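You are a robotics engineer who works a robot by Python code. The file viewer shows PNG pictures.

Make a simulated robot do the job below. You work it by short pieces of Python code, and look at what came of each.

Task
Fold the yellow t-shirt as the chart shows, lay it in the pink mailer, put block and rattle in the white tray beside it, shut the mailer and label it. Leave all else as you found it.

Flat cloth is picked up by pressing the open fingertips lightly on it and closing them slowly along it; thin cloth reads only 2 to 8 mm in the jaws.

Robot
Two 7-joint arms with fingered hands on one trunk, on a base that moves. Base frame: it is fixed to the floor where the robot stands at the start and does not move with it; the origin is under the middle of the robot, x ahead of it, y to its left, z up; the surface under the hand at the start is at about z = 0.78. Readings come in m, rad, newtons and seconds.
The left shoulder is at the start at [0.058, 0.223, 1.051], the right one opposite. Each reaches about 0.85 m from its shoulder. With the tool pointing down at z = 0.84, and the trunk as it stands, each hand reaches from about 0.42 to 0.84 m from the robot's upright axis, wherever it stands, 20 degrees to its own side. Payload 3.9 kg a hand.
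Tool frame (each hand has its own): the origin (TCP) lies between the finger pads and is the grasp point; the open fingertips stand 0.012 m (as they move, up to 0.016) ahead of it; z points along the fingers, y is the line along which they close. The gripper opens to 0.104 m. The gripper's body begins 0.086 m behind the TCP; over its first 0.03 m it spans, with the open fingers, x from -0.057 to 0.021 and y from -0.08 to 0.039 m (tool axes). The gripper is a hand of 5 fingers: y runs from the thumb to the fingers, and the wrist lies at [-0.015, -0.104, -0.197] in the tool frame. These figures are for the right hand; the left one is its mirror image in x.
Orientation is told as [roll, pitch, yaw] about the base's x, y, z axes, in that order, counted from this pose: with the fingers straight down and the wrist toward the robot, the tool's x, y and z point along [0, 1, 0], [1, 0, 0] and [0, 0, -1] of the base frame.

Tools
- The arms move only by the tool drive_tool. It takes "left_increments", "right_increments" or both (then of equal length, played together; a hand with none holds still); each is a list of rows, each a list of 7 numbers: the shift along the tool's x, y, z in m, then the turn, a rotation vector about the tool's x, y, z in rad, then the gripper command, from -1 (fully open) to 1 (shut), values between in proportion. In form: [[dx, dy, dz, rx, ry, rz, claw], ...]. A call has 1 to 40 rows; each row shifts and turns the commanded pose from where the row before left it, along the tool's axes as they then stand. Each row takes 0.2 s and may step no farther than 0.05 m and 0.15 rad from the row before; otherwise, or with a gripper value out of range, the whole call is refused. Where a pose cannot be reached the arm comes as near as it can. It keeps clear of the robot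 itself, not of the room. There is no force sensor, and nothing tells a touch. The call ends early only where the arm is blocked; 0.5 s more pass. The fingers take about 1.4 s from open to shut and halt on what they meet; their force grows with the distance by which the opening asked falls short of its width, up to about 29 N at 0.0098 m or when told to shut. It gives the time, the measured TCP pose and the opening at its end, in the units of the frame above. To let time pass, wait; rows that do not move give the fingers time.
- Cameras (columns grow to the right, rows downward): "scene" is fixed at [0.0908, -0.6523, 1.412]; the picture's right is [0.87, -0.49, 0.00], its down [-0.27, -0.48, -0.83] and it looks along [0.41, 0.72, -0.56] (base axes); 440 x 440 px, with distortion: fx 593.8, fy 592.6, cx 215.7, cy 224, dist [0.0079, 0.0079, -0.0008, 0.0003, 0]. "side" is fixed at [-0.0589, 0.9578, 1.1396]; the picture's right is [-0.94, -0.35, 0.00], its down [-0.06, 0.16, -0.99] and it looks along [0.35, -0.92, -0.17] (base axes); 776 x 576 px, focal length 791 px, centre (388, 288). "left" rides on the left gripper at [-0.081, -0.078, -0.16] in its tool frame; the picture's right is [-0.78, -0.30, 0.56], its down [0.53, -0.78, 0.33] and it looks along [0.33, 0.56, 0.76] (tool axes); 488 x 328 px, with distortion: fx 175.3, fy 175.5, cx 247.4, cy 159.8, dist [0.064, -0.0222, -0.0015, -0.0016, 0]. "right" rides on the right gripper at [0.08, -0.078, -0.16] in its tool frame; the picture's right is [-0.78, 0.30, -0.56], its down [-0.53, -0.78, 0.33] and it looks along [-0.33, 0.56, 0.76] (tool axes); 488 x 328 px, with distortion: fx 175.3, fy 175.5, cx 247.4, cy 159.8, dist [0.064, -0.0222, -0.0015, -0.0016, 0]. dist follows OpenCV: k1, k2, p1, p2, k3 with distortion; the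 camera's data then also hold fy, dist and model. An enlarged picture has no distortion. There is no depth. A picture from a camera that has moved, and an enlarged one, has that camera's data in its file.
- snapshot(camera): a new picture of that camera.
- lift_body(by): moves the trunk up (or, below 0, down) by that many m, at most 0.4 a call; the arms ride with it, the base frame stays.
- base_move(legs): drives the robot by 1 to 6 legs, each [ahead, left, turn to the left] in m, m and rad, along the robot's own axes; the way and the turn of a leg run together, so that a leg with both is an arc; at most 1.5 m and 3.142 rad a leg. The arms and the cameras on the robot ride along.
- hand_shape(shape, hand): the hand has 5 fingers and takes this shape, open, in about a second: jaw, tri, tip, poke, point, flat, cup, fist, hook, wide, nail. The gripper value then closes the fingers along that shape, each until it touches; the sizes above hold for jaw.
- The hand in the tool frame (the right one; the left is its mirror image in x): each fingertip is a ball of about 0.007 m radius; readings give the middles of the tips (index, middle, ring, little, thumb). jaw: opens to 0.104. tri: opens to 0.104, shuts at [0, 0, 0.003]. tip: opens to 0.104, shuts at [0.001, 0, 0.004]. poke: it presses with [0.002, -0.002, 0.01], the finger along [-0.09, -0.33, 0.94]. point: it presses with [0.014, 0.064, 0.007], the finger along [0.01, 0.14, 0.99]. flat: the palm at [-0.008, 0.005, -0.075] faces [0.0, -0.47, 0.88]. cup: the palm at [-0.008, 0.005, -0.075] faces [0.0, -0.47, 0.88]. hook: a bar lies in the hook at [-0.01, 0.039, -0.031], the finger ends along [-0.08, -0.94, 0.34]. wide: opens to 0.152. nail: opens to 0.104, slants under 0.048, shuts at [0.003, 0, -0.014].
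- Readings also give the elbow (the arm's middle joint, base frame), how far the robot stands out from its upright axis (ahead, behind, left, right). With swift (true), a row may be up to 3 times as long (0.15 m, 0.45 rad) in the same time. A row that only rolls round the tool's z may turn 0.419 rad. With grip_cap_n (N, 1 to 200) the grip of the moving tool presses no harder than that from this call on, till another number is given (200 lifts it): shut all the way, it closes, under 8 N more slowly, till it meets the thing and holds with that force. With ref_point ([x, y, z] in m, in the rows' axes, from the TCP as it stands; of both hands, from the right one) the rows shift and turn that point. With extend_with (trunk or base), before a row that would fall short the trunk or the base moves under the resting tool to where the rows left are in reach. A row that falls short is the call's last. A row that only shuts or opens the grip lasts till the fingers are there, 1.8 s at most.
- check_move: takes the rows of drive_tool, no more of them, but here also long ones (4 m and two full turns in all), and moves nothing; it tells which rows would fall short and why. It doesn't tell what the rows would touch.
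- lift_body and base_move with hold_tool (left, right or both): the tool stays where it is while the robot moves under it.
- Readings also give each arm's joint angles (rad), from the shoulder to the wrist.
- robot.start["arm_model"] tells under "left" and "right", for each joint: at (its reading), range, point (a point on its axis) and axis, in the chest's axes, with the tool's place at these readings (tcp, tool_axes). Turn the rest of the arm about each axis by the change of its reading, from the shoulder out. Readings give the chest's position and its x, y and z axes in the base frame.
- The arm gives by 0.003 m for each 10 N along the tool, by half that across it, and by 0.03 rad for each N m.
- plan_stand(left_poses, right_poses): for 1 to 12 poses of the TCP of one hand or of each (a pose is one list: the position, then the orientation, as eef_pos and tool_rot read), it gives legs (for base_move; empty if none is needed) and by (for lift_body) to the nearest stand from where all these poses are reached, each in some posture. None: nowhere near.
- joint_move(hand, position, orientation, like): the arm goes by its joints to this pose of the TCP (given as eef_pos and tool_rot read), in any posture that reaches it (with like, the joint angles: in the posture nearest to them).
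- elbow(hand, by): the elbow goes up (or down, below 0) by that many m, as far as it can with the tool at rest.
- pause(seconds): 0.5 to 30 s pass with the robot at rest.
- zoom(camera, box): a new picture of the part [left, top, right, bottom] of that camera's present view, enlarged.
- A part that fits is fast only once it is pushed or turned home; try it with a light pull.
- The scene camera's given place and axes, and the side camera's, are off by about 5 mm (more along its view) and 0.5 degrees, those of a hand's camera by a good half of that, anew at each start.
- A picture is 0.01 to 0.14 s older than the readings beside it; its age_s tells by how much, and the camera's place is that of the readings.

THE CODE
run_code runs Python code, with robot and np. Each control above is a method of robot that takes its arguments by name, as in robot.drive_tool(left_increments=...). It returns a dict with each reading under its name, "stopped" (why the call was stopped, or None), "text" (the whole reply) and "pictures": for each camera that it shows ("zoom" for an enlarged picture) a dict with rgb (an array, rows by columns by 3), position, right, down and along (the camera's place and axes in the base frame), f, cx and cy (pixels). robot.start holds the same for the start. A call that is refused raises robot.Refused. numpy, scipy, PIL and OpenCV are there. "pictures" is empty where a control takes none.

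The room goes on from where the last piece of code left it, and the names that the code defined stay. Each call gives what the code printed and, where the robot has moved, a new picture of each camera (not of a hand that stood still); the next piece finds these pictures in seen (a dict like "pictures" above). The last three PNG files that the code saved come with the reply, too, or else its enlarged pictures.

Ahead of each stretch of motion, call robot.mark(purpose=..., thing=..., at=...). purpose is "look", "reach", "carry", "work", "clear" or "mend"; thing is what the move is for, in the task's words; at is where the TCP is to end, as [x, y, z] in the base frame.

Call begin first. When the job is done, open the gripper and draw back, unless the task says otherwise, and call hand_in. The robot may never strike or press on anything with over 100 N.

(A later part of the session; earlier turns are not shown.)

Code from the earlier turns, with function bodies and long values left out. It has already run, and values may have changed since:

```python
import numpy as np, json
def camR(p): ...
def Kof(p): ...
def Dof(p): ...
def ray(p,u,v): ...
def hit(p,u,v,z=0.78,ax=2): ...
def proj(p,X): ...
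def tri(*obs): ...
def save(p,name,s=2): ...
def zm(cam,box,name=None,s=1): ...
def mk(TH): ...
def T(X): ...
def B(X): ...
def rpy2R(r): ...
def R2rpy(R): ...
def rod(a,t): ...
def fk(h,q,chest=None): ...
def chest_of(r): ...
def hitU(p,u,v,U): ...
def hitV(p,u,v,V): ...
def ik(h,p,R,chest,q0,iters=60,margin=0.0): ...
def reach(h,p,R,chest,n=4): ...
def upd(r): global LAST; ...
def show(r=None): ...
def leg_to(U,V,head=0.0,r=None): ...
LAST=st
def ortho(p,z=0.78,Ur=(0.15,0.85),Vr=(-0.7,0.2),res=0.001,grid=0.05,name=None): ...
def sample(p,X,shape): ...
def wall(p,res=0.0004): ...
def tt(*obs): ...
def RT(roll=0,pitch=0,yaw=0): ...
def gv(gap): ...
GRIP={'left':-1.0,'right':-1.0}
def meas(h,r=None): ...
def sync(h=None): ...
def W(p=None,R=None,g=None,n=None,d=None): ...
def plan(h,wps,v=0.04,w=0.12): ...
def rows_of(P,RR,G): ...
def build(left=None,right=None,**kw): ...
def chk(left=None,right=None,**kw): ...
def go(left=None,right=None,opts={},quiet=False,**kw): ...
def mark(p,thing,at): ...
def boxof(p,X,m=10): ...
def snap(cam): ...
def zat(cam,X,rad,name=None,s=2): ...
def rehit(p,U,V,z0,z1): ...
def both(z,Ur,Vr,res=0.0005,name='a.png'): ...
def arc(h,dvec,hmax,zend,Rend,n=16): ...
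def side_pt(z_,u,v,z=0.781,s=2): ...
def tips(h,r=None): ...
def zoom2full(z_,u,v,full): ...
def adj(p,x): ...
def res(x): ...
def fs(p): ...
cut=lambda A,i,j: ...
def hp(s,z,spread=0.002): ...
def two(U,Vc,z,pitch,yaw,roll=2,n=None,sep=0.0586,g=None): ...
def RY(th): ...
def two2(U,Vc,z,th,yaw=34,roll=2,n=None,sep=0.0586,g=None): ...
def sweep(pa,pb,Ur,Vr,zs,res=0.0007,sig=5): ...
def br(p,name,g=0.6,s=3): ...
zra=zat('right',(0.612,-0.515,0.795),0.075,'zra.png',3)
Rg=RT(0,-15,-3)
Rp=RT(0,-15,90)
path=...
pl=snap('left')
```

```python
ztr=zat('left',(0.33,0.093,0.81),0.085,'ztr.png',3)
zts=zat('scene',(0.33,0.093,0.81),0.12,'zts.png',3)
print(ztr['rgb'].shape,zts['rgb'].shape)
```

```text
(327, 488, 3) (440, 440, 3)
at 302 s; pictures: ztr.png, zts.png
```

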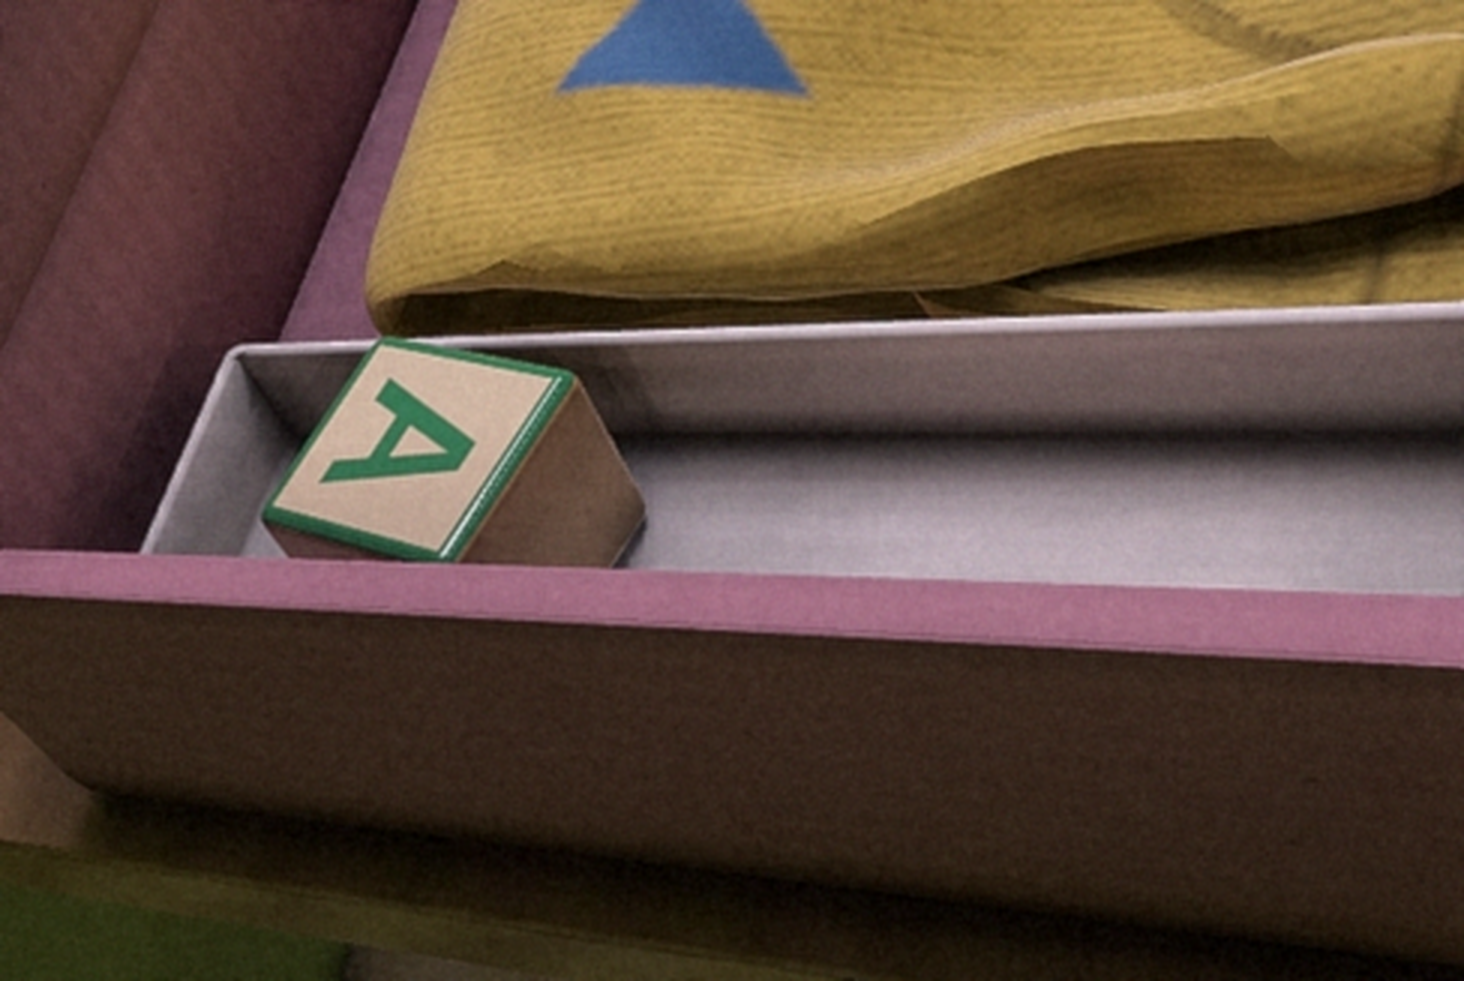

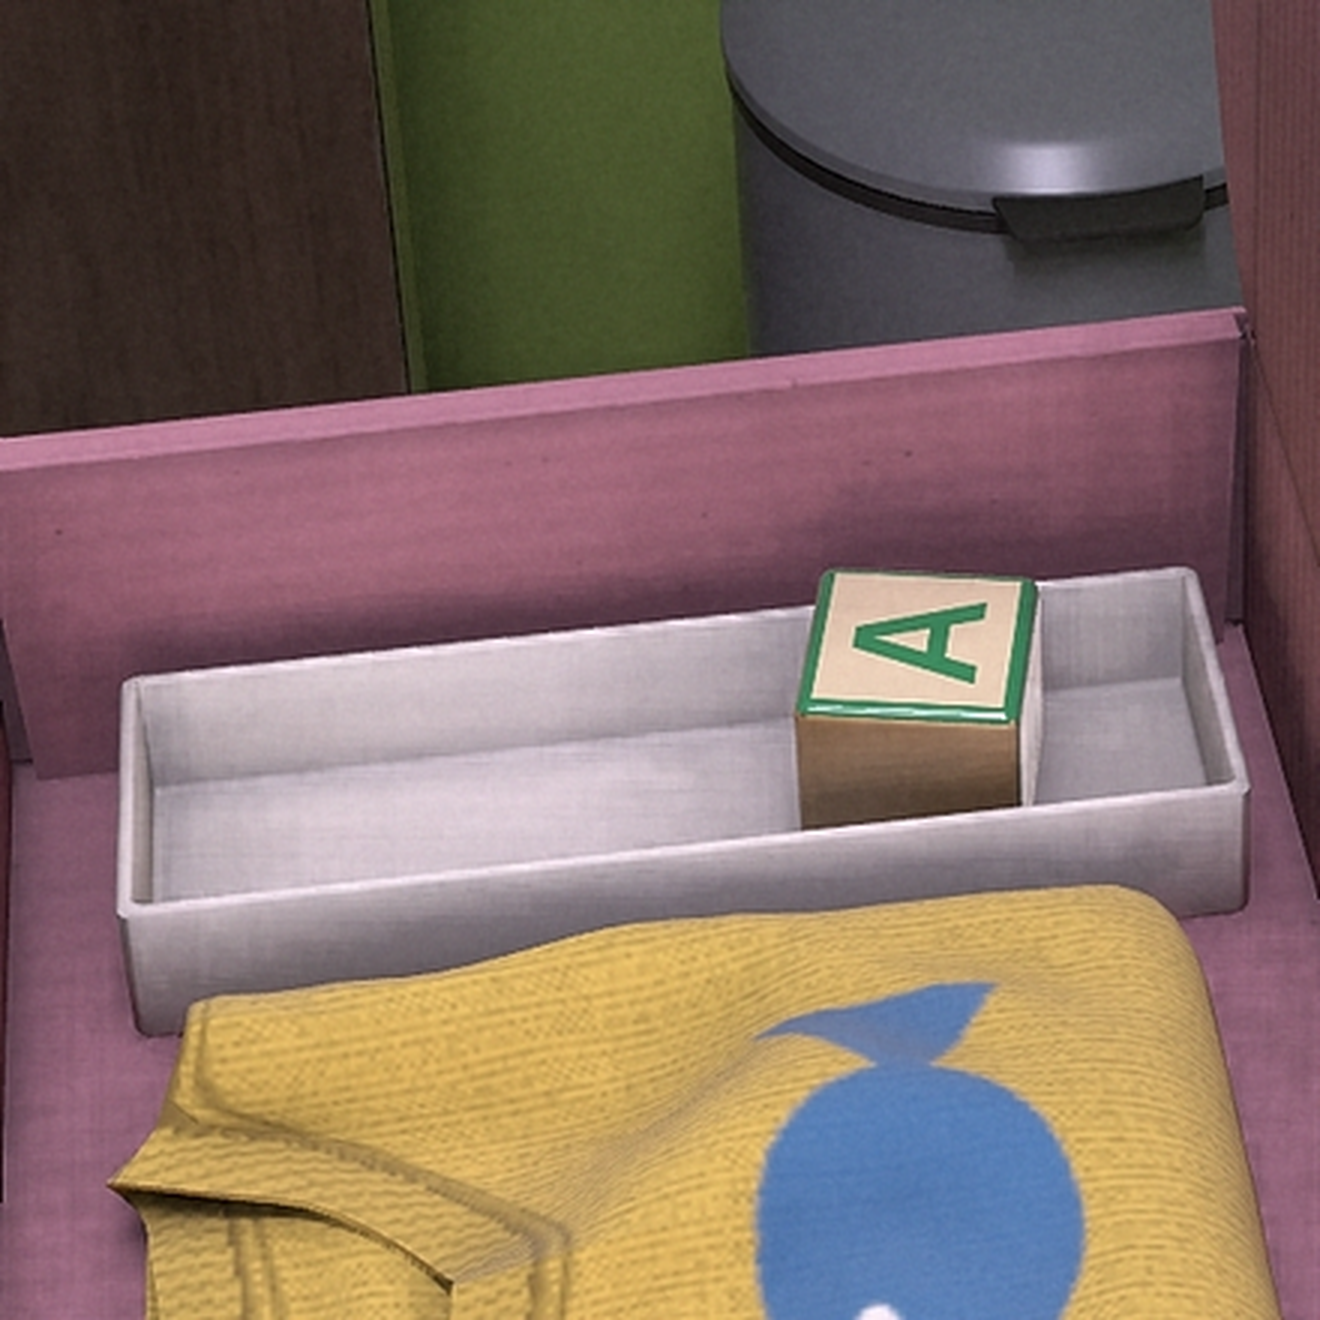

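```python
for nm,uv,z in [('blk near right top',(577,374),0.822),('blk near left top',(452,560),0.822),('blk near right bottom',(648,520),0.786),('tray far right',(236,350),0.8095),('rim',(1460,310),0.8095),('wall in',(700,572),0.854),('wall out',(700,625),0.854)]:
    print(nm,T(hit(ztr,uv[0]/3,uv[1]/3,z)))
print(tt((ztr,577/3,374/3),(zts,797/3,714/3)),tt((ztr,452/3,560/3),(zts,822/3,572/3)))
for nm,uv,z in [('tray near L',(132,684),0.8095),('near R',(130,910),0.8095),('far R',(1238,788),0.8095),('far L',(1187,572),0.8095),('blkR',(797,714),0.822),('blkL',(822,572),0.822)]:
    print(nm,T(hit(zts,uv[0]/3,uv[1]/3,z)))
for nm,uv,z in [('tray near R',(808,233),0.8095),('tray far R',(585,241),0.8095)]:
    print(nm,T(hit(pl,uv[0]/2,uv[1]/2,z)))
```

```text
blk near right top [0.3577 0.0775 0.822 ]
blk near left top [0.3666 0.113  0.822 ]
blk near right bottom [0.3563 0.0814 0.786 ]
tray far right [0.4335 0.0602 0.8095]
rim [0.2498 0.0621 0.8095]
wall in [0.313  0.1333 0.854 ]
wall out [0.3107 0.1412 0.854 ]
(array([0.3561, 0.0727, 0.8155]), [0.0047, 0.0047]) (array([0.3647, 0.1092, 0.8162]), [0.0049, 0.0049])
tray near L [0.2362 0.1043 0.8095]
near R [0.2359 0.0472 0.8095]
far R [0.4257 0.0447 0.8095]
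far L [0.4267 0.1022 0.8095]
blkR [0.3512 0.0627 0.822 ]
blkL [0.3596 0.0991 0.822 ]
tray near R [0.2392 0.0634 0.8095]
tray far R [0.4332 0.0595 0.8095]
at 302 s; pictures: none, as the robot has not moved
```

```python
mark('reach','rattle',(0.6145,-0.519,0.797))
go(right=[W((0.608,-0.518,0.822),Rg,gv(0.032)),W((0.6135,-0.519,0.803),Rg,gv(0.032)),W((0.6145,-0.519,0.7975),Rg,gv(0.030))],opts=dict(grip_cap_n=10))
print(np.round(LAST['right_fingertips'],4).tolist());print(tips('right'))
z1=zat('right',(0.612,-0.519,0.795),0.06,'z1.png',2)
z2=zat('side',(0.612,-0.519,0.80),0.08,'z2.png',1.5)
```

```text
right at [ 0.6153 -0.5188  0.7964] err [ 0.0008  0.0002 -0.0011] rot err [-0.0018  0.0019 -0.0006] gap 0.0307 elb [ 0.1945 -0.4752  1.092 ]
[[0.0088, 0.0222, 0.0033], [-0.0089, 0.0207, 0.0013], [-0.025, -0.0071, -0.0566], [-0.0356, -0.0077, -0.0626], [-0.0001, -0.0176, 0.0028]]
[[ 0.6381 -0.5112  0.7989]
 [ 0.6352 -0.5288  0.8005]
 [ 0.5926 -0.5426  0.8493]
 [ 0.5899 -0.553   0.855 ]
 [ 0.5991 -0.5181  0.7892]]
Traceback (most recent call last):
  File "code133", line 5, in <module>
    z2=zat('side',(0.612,-0.519,0.80),0.08,'z2.png',1.5)
  File "code15", line 12, in zat
    return zm(cam,[int(max(0,c[0]-k2)),int(max(0,c[1]-k)),int(min(w,c[0]+k2)),int(min(h,c[1]+k))],name,s)
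  File "code3", line 4, in zm
    if name: save(p,name,s)
             ~~~~^^^^^^^^^^
  File "code2", line 24, in save
    im=Image.fromarray(p['rgb']); im.resize((im.width*s,im.height*s),Image.LANCZOS).save(name)
                                  ~~~~~~~~~^^^^^^^^^^^^^^^^^^^^^^^^^^^^^^^^^^^^^^^^
TypeError: 'float' object cannot be interpreted as an integer
at 304 s; pictures: scene, right, side, z1.png
```

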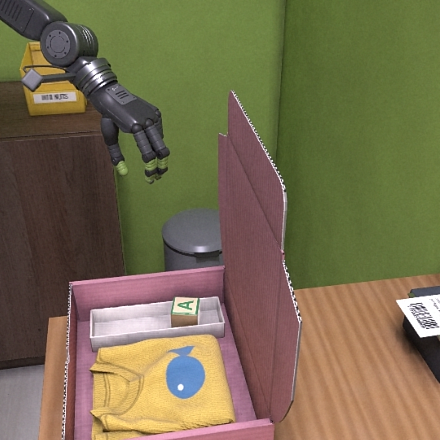

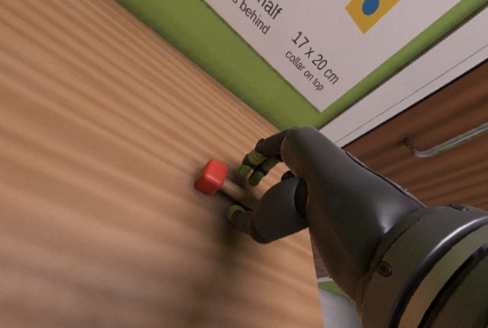

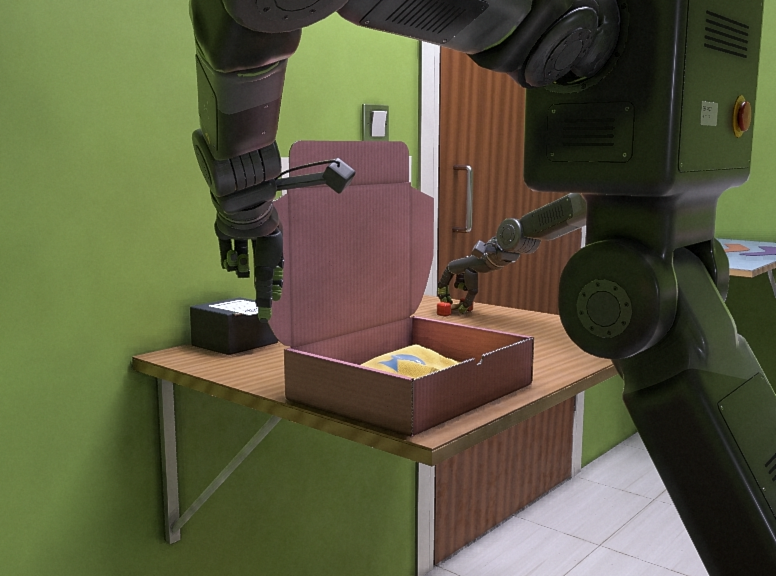

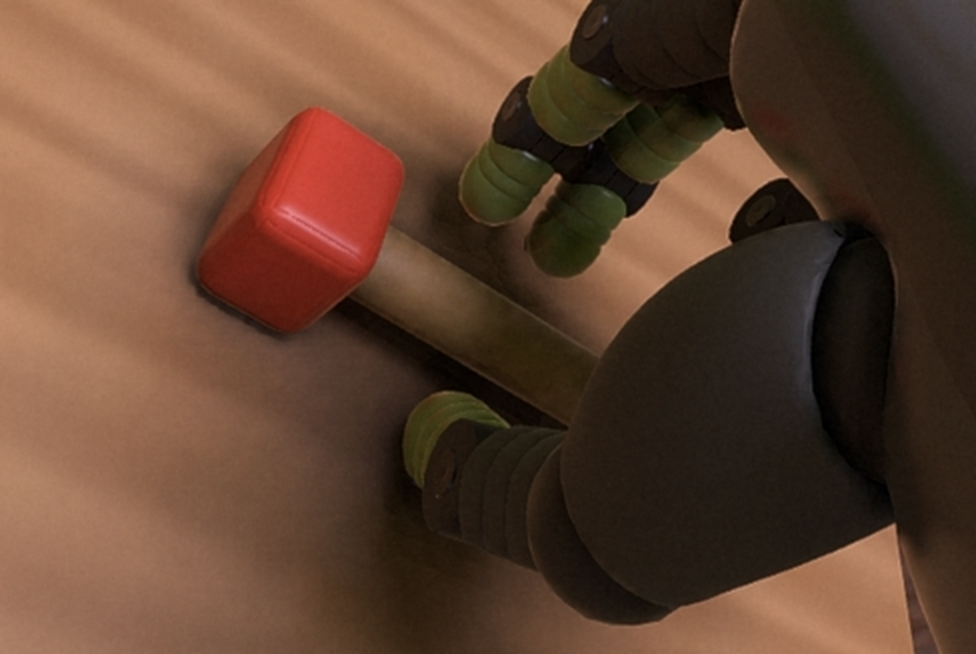

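```python
go(right=[W(g=1.0,n=1)],opts=dict(grip_cap_n=8))
print(np.round(LAST['right_fingertips'],4).tolist());print(tips('right'))
z1=zat('right',(0.612,-0.519,0.795),0.06,'z1.png',2)
```

```text
right at [ 0.6156 -0.5192  0.7964] err [ 0.0011 -0.0002 -0.0011] rot err [-0.0018  0.0019 -0.0006] gap 0.0081 elb [ 0.1945 -0.4752  1.092 ]
[[0.009, 0.0129, 0.0042], [-0.0078, 0.0123, 0.0053], [-0.025, -0.0071, -0.0566], [-0.036, -0.0079, -0.0644], [0.0, -0.0123, 0.0037]]
[[ 0.6296 -0.5109  0.7956]
 [ 0.6284 -0.5277  0.7945]
 [ 0.5929 -0.5429  0.8493]
 [ 0.5895 -0.5537  0.8567]
 [ 0.6046 -0.5186  0.7897]]
at 305 s; pictures: scene, right, side, z1.png
```

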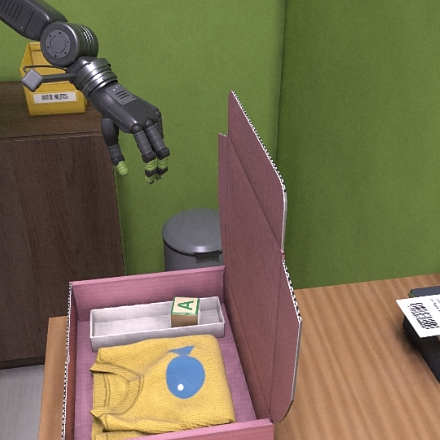

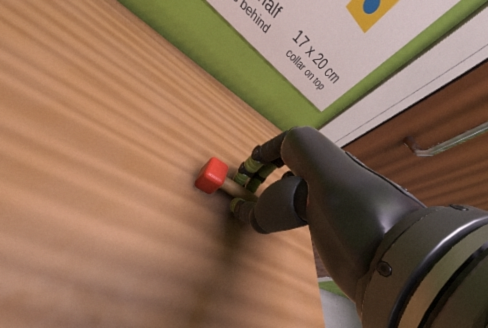

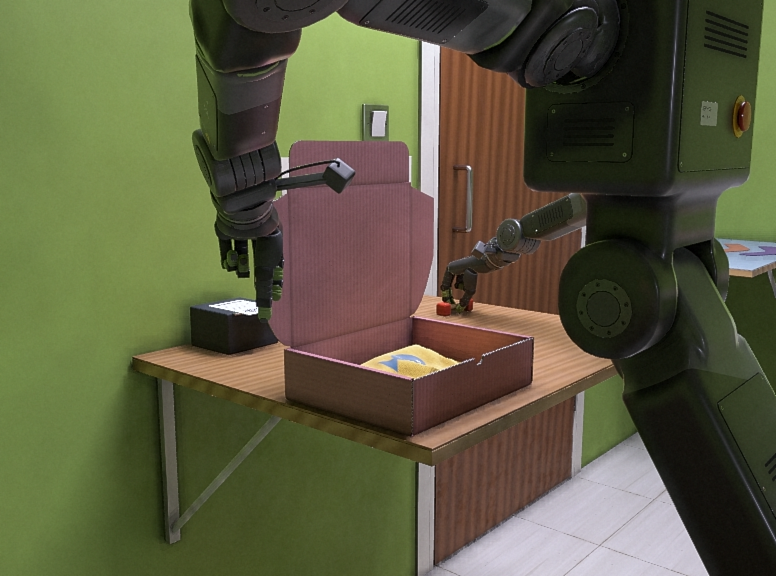

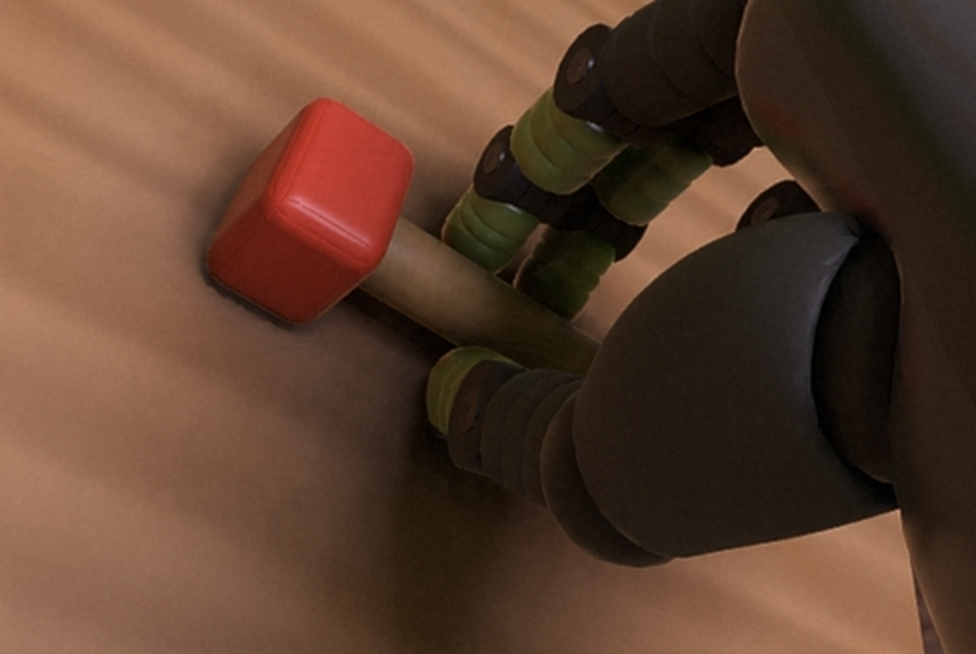

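```python
mark('carry','rattle',(0.2985,0.093,0.808))
go(right=[W((0.6135,-0.519,0.81),Rg,n=2),W((0.595,-0.51,0.855),RT(0,-15,0),n=2),W((0.39,-0.36,0.91),RT(0,-15,32)),W((0.305,-0.17,0.915),RT(0,-15,65)),W((0.2985,0.04,0.895),Rp),W((0.2985,0.082,0.87),Rp,n=2),W((0.2985,0.088,0.845),Rp,n=2)])
print(np.round(LAST['right_fingertips'],4).tolist())
z1=zat('left',(0.30,0.093,0.83),0.075,'z1.png',2)
z2=zat('right',(0.30,0.093,0.82),0.08,'z2.png',2)
z3=zat('scene',(0.31,0.093,0.83),0.11,'z3.png',2)
```

```text
right at [0.3003 0.0891 0.8442] err [ 0.0018  0.0011 -0.0008] rot err [-0.0038 -0.0019 -0.0027] gap 0.0063 elb [ 0.2238 -0.3531  1.02  ]
[[0.009, 0.0129, 0.0042], [-0.0084, 0.0105, 0.0039], [-0.0247, -0.0042, -0.0661], [-0.0367, -0.005, -0.0711], [0.0007, -0.0133, 0.0041]]
at 311 s; pictures: scene, right, side, z1.png, z2.png, z3.png
```

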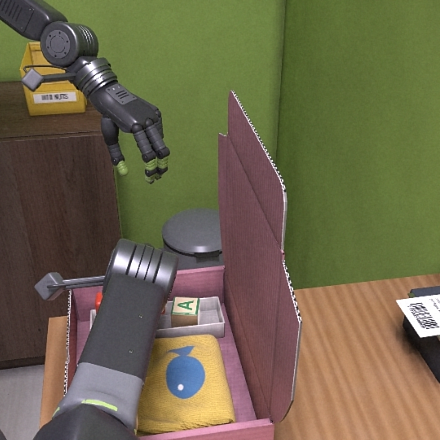

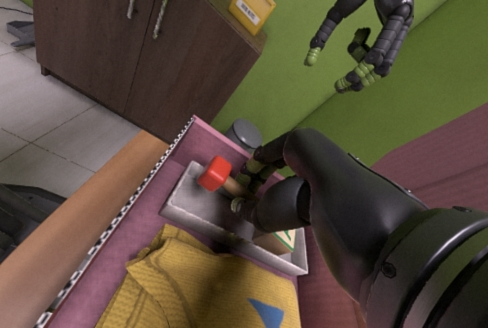

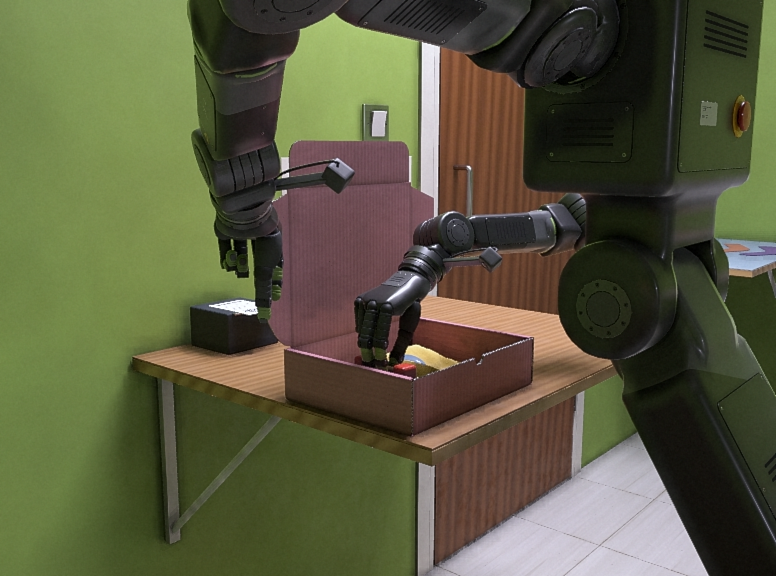

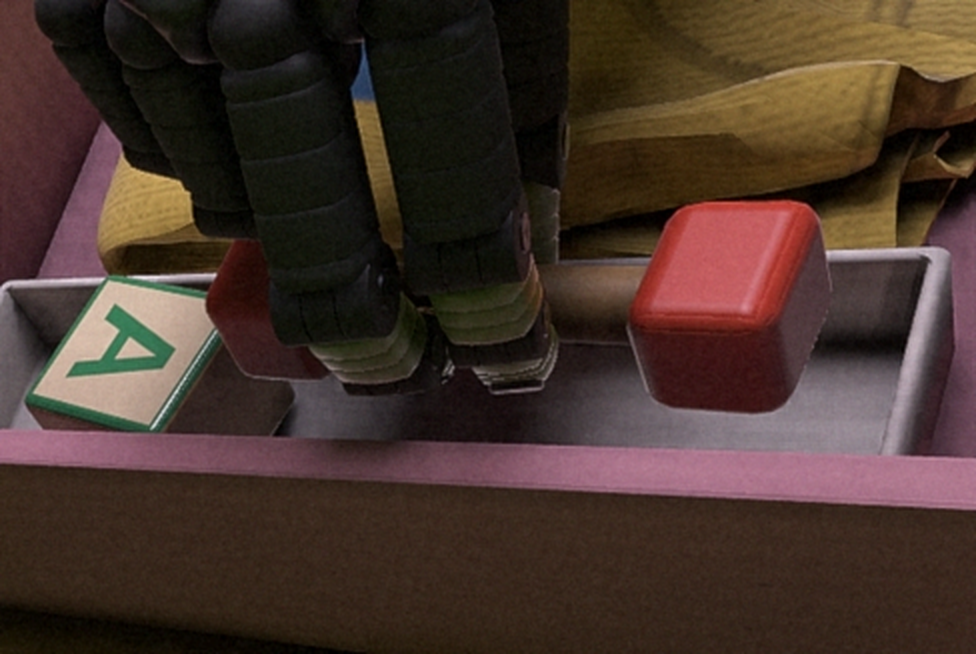

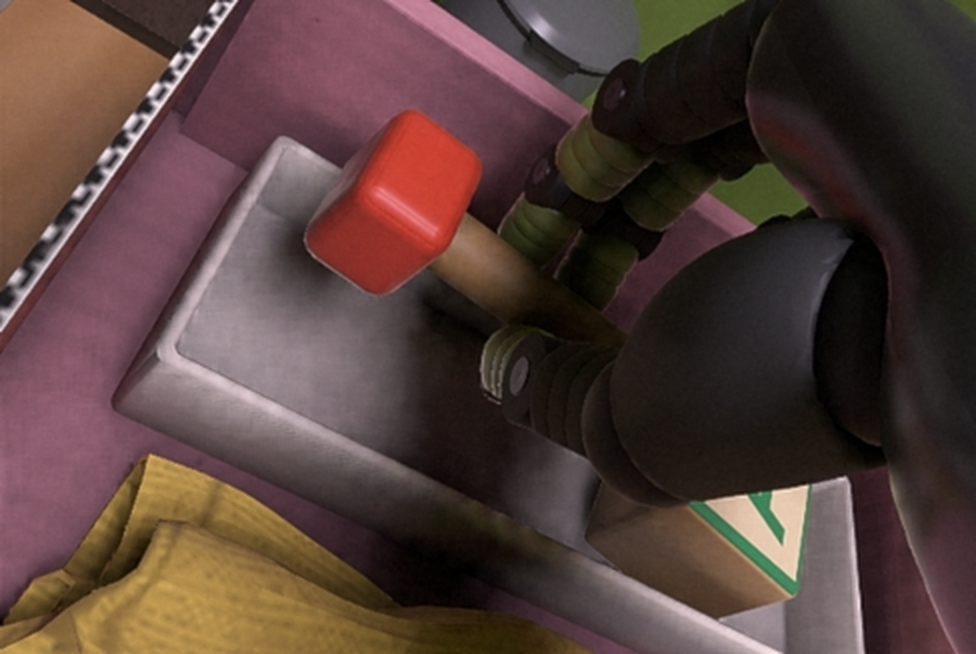

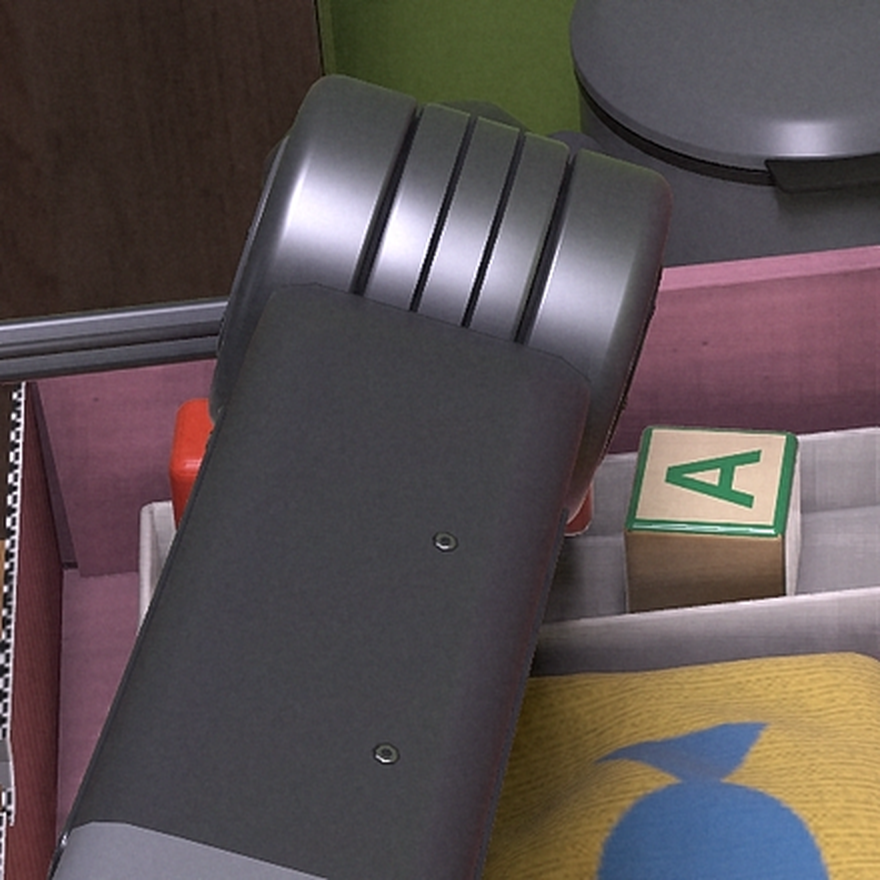

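```python
zt=0.8442+0.0116
for nm,uv,z in [('near head top nr',(815,203),zt),('top nl',(775,330),zt),('top fl',(628,325),zt),('top fr',(685,200),zt),('far head top fl',(205,300),zt),('far bot',(250,378),zt-0.028),('near bot',(780,412),zt-0.028),('tray near R in',(930,258),0.8095),('tray near',(885,452),0.8095),('blk',(160,430),0.822),('blk',(222,333),0.822)]:
    print(nm,T(hit(z1,uv[0]/2,uv[1]/2,z)))
for nm,uv,z in [('tray nl in',(286,148),0.8095),('tray nr in',(175,350),0.8095),('head',(412,108),zt),('head',(482,158),zt),('head',(360,190),zt)]:
    print(nm,T(hit(z2,uv[0]/2,uv[1]/2,z)))
print(tt((z1,815/2,203/2),(z2,360/2,190/2)),tt((z1,775/2,330/2),(z2,412/2,108/2)))
```

```text
near head top nr [0.2499 0.0872 0.8558]
top nl [0.2506 0.1119 0.8558]
top fl [0.2709 0.1104 0.8558]
top fr [0.2681 0.0849 0.8558]
far head top fl [0.347  0.1025 0.8558]
far bot [0.347  0.1025 0.8278]
near bot [0.2529 0.1088 0.8278]
tray near R in [0.2407 0.0634 0.8095]
tray near [0.2404 0.1046 0.8095]
blk [0.3664 0.1127 0.822 ]
blk [0.3605 0.0864 0.822 ]
tray nl in [0.2415 0.1188 0.8095]
tray nr in [0.2412 0.0612 0.8095]
head [0.2533 0.1053 0.8558]
head [0.2712 0.1043 0.8558]
head [0.2502 0.0798 0.8558]
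(array([0.2511, 0.0835, 0.8514]), [0.0002, 0.0002]) (array([0.2529, 0.1089, 0.8521]), [0.0014, 0.0014])
at 311 s; pictures: none, as the robot has not moved
```

```python
Rp2=RT(0,-13,94)
go(right=[W((0.298,0.0915,0.822),Rp2,n=2),W((0.298,0.092,0.809),Rp2,n=2)])
z1=zat('left',(0.30,0.093,0.82),0.075,'z1.png',2)
z2=zat('right',(0.30,0.093,0.81),0.07,'z2.png',2)
```

```text
right at [0.2986 0.0928 0.8091] err [0.0006 0.0008 0.0001] rot err [ 0.0028  0.0041 -0.0041] gap 0.0059 elb [ 0.2282 -0.3387  1.018 ]
at 312 s; pictures: scene, right, side, z1.png, z2.png
```

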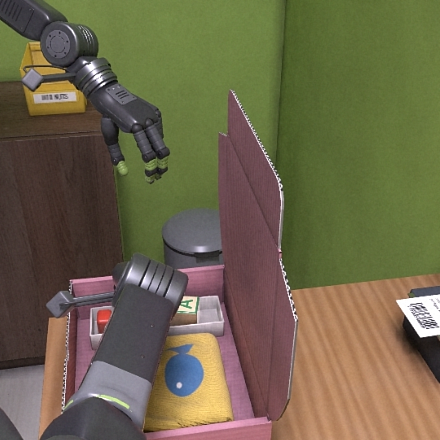

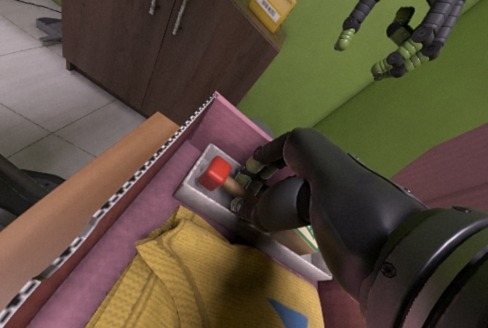

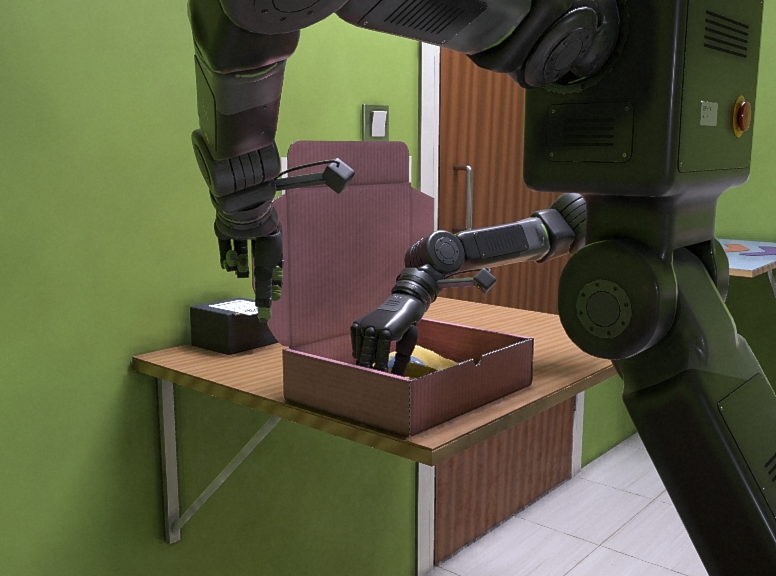

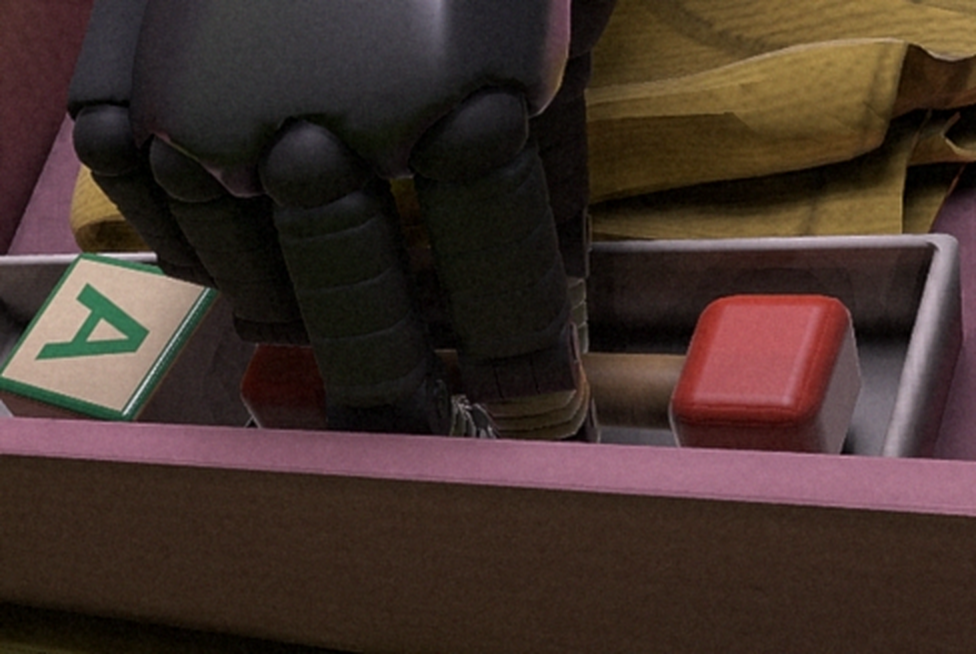

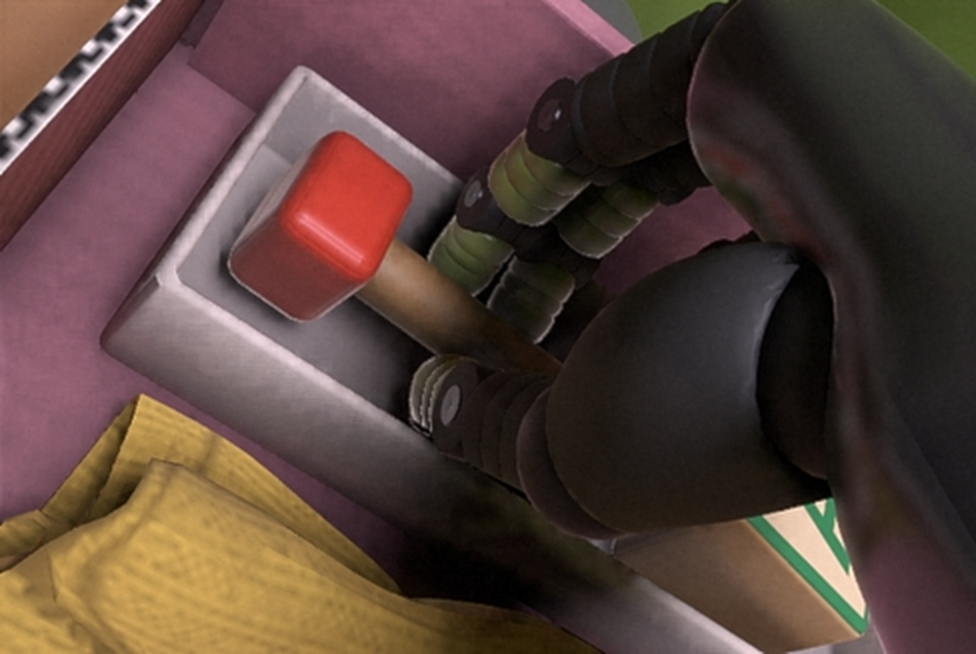

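```python
mark('clear','rattle',(0.295,0.07,0.90))
go(right=[W((0.298,0.0900,0.8095),Rp2,gv(0.019),n=2),W(n=3)])
print(np.round(LAST['right_fingertips'],4).tolist())
z1=zat('left',(0.30,0.093,0.82),0.075,'z1.png',2)
z2=zat('right',(0.30,0.093,0.81),0.07,'z2.png',2)
```

```text
right at [0.2993 0.0909 0.8112] err [0.0013 0.0009 0.0017] rot err [ 0.003   0.0021 -0.0066] gap 0.0178 elb [ 0.228  -0.3409  1.019 ]
[[0.0087, 0.016, 0.0032], [-0.0085, 0.0143, 0.0034], [-0.025, -0.0068, -0.0549], [-0.037, -0.0079, -0.0621], [-0.0013, -0.0169, 0.0028]]
at 314 s; pictures: scene, right, side, z1.png, z2.png
```

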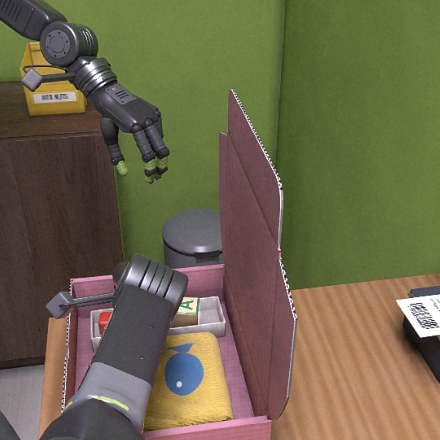

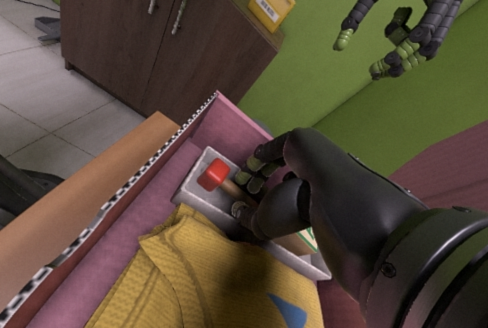

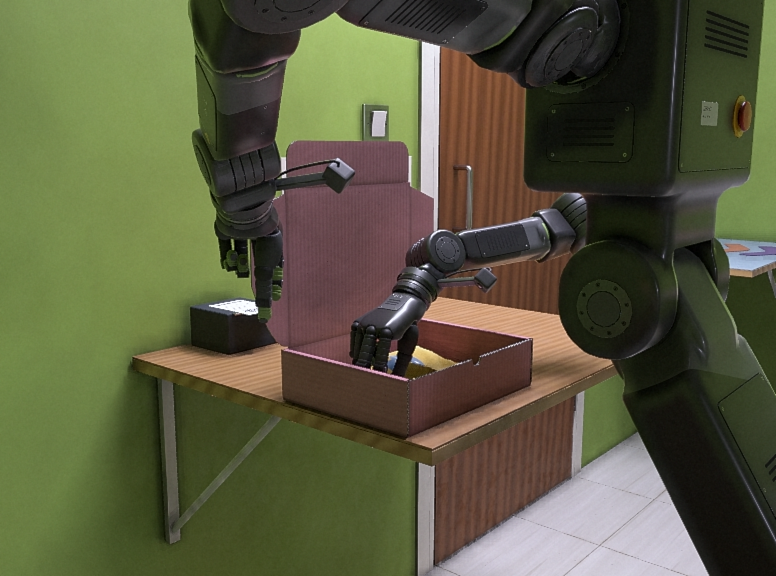

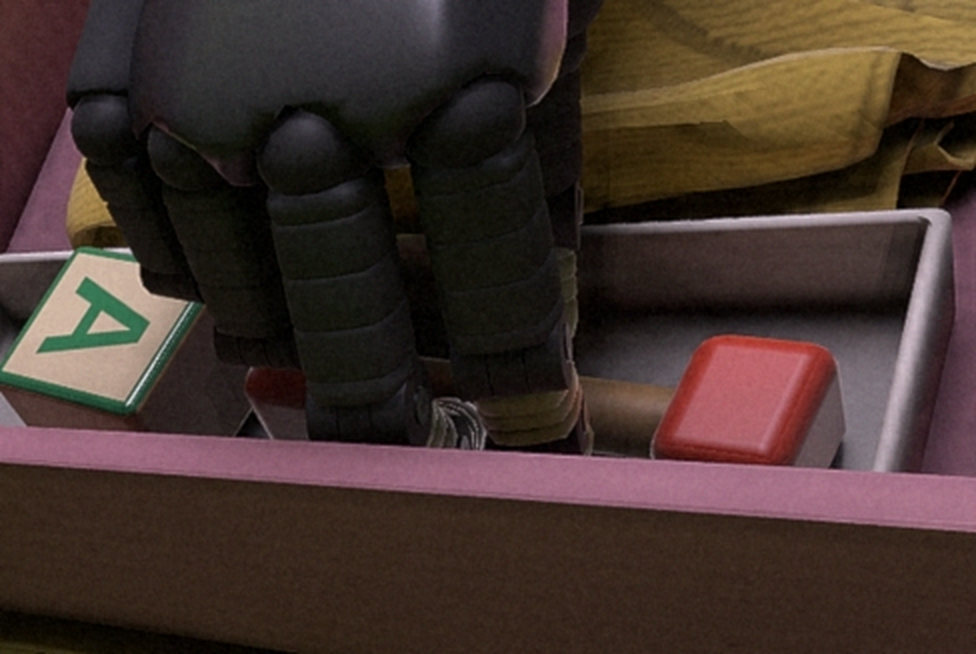

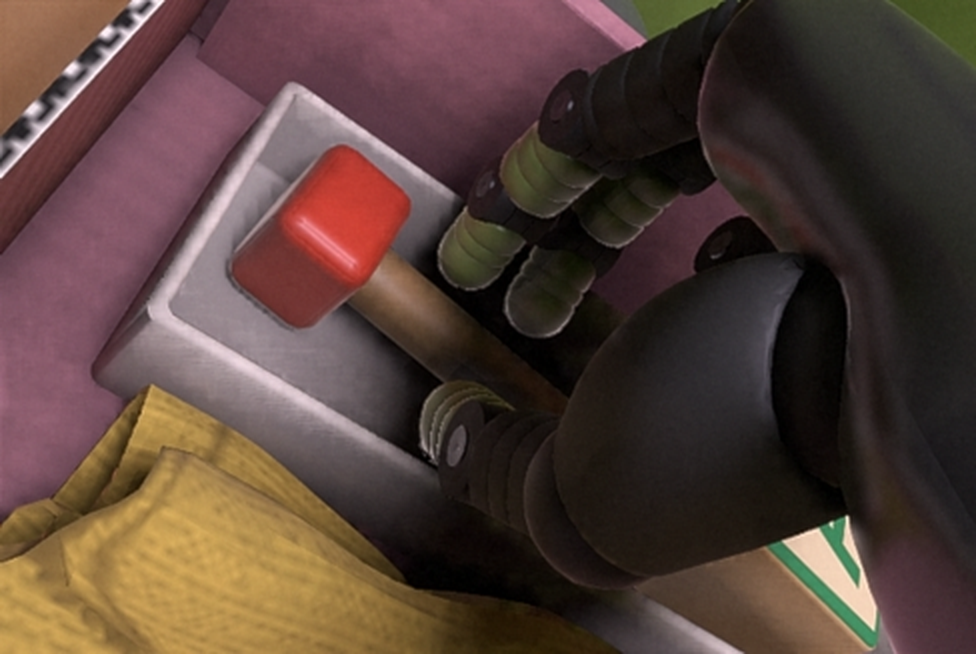

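```python
go(right=[W((0.298,0.0895,0.825),Rp2,n=2),W((0.296,0.083,0.85),RT(0,-15,92),n=1),W((0.29,0.04,0.91),RT(0,-15,80),gv(0.03),n=2),W((0.285,-0.04,0.98),RT(0,-15,55),gv(0.04),n=4)])
z1=zat('left',(0.33,0.093,0.82),0.11,'z1.png',2)
z3=zat('scene',(0.33,0.05,0.83),0.15,'z3.png',2)
```

```text
right at [ 0.2876 -0.0384  0.9788] err [ 0.0026  0.0016 -0.0012] rot err [-0.005   0.0012 -0.0019] gap 0.0385 elb [ 0.1546 -0.4471  1.032 ]
at 317 s; pictures: scene, right, side, z1.png, z3.png
```

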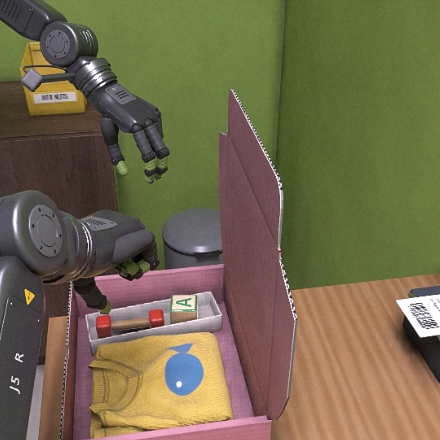

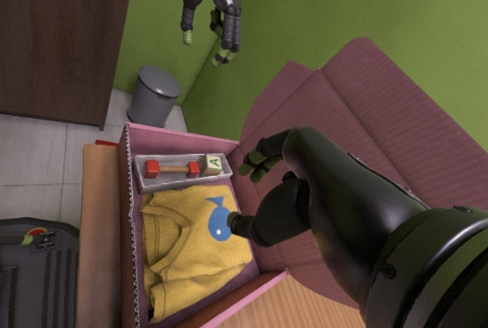

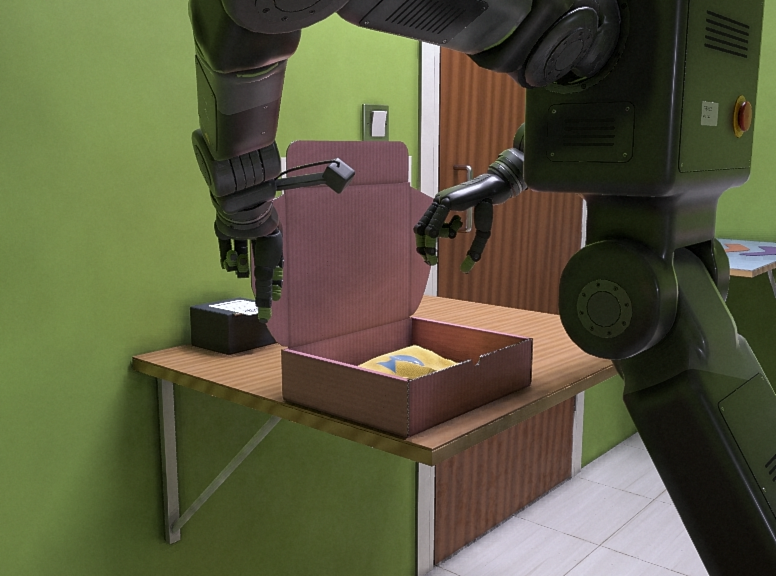

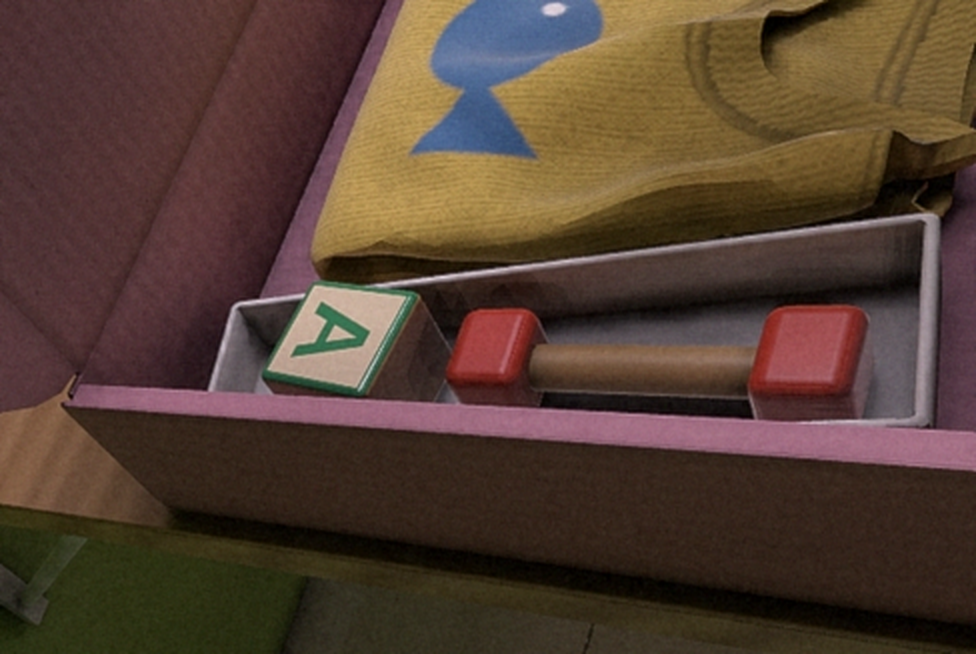

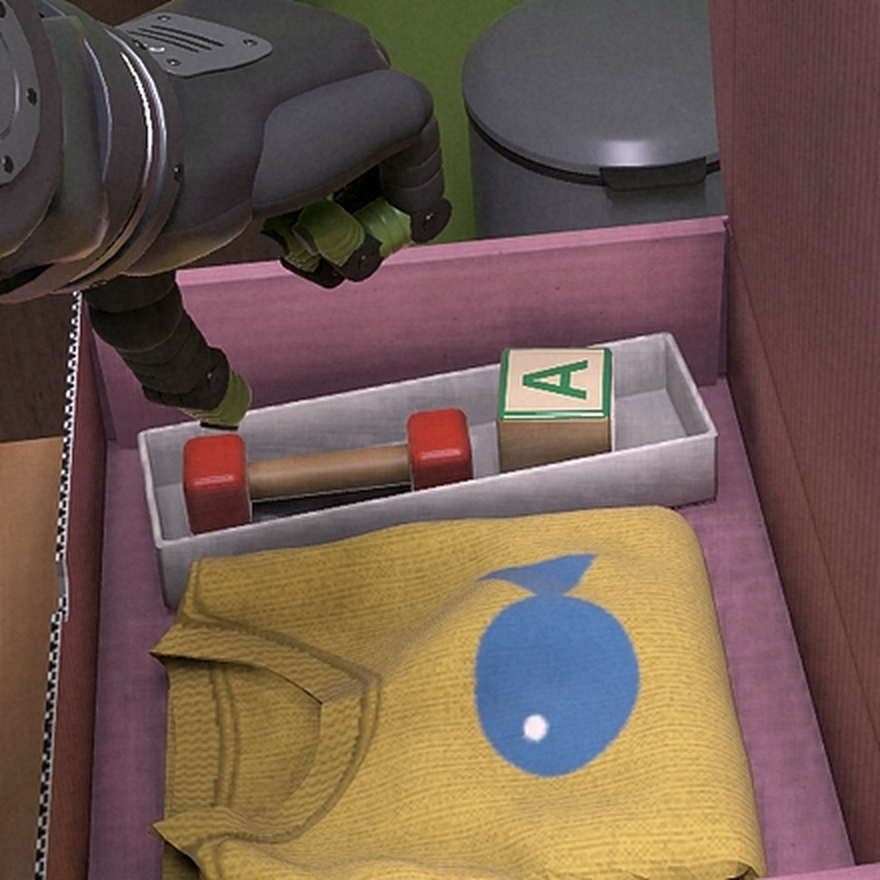

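```python
pr=snap('right');plf=snap('left')
br(pr,'pr.png',0.7,3);br(plf,'plf.png',0.7,3)
o=ortho(pr,0.854,(0.18,0.48),(-0.2,0.2),0.0004,name='o1.png')
```

```text
at 317 s; pictures: pr.png, plf.png, o1.png
```

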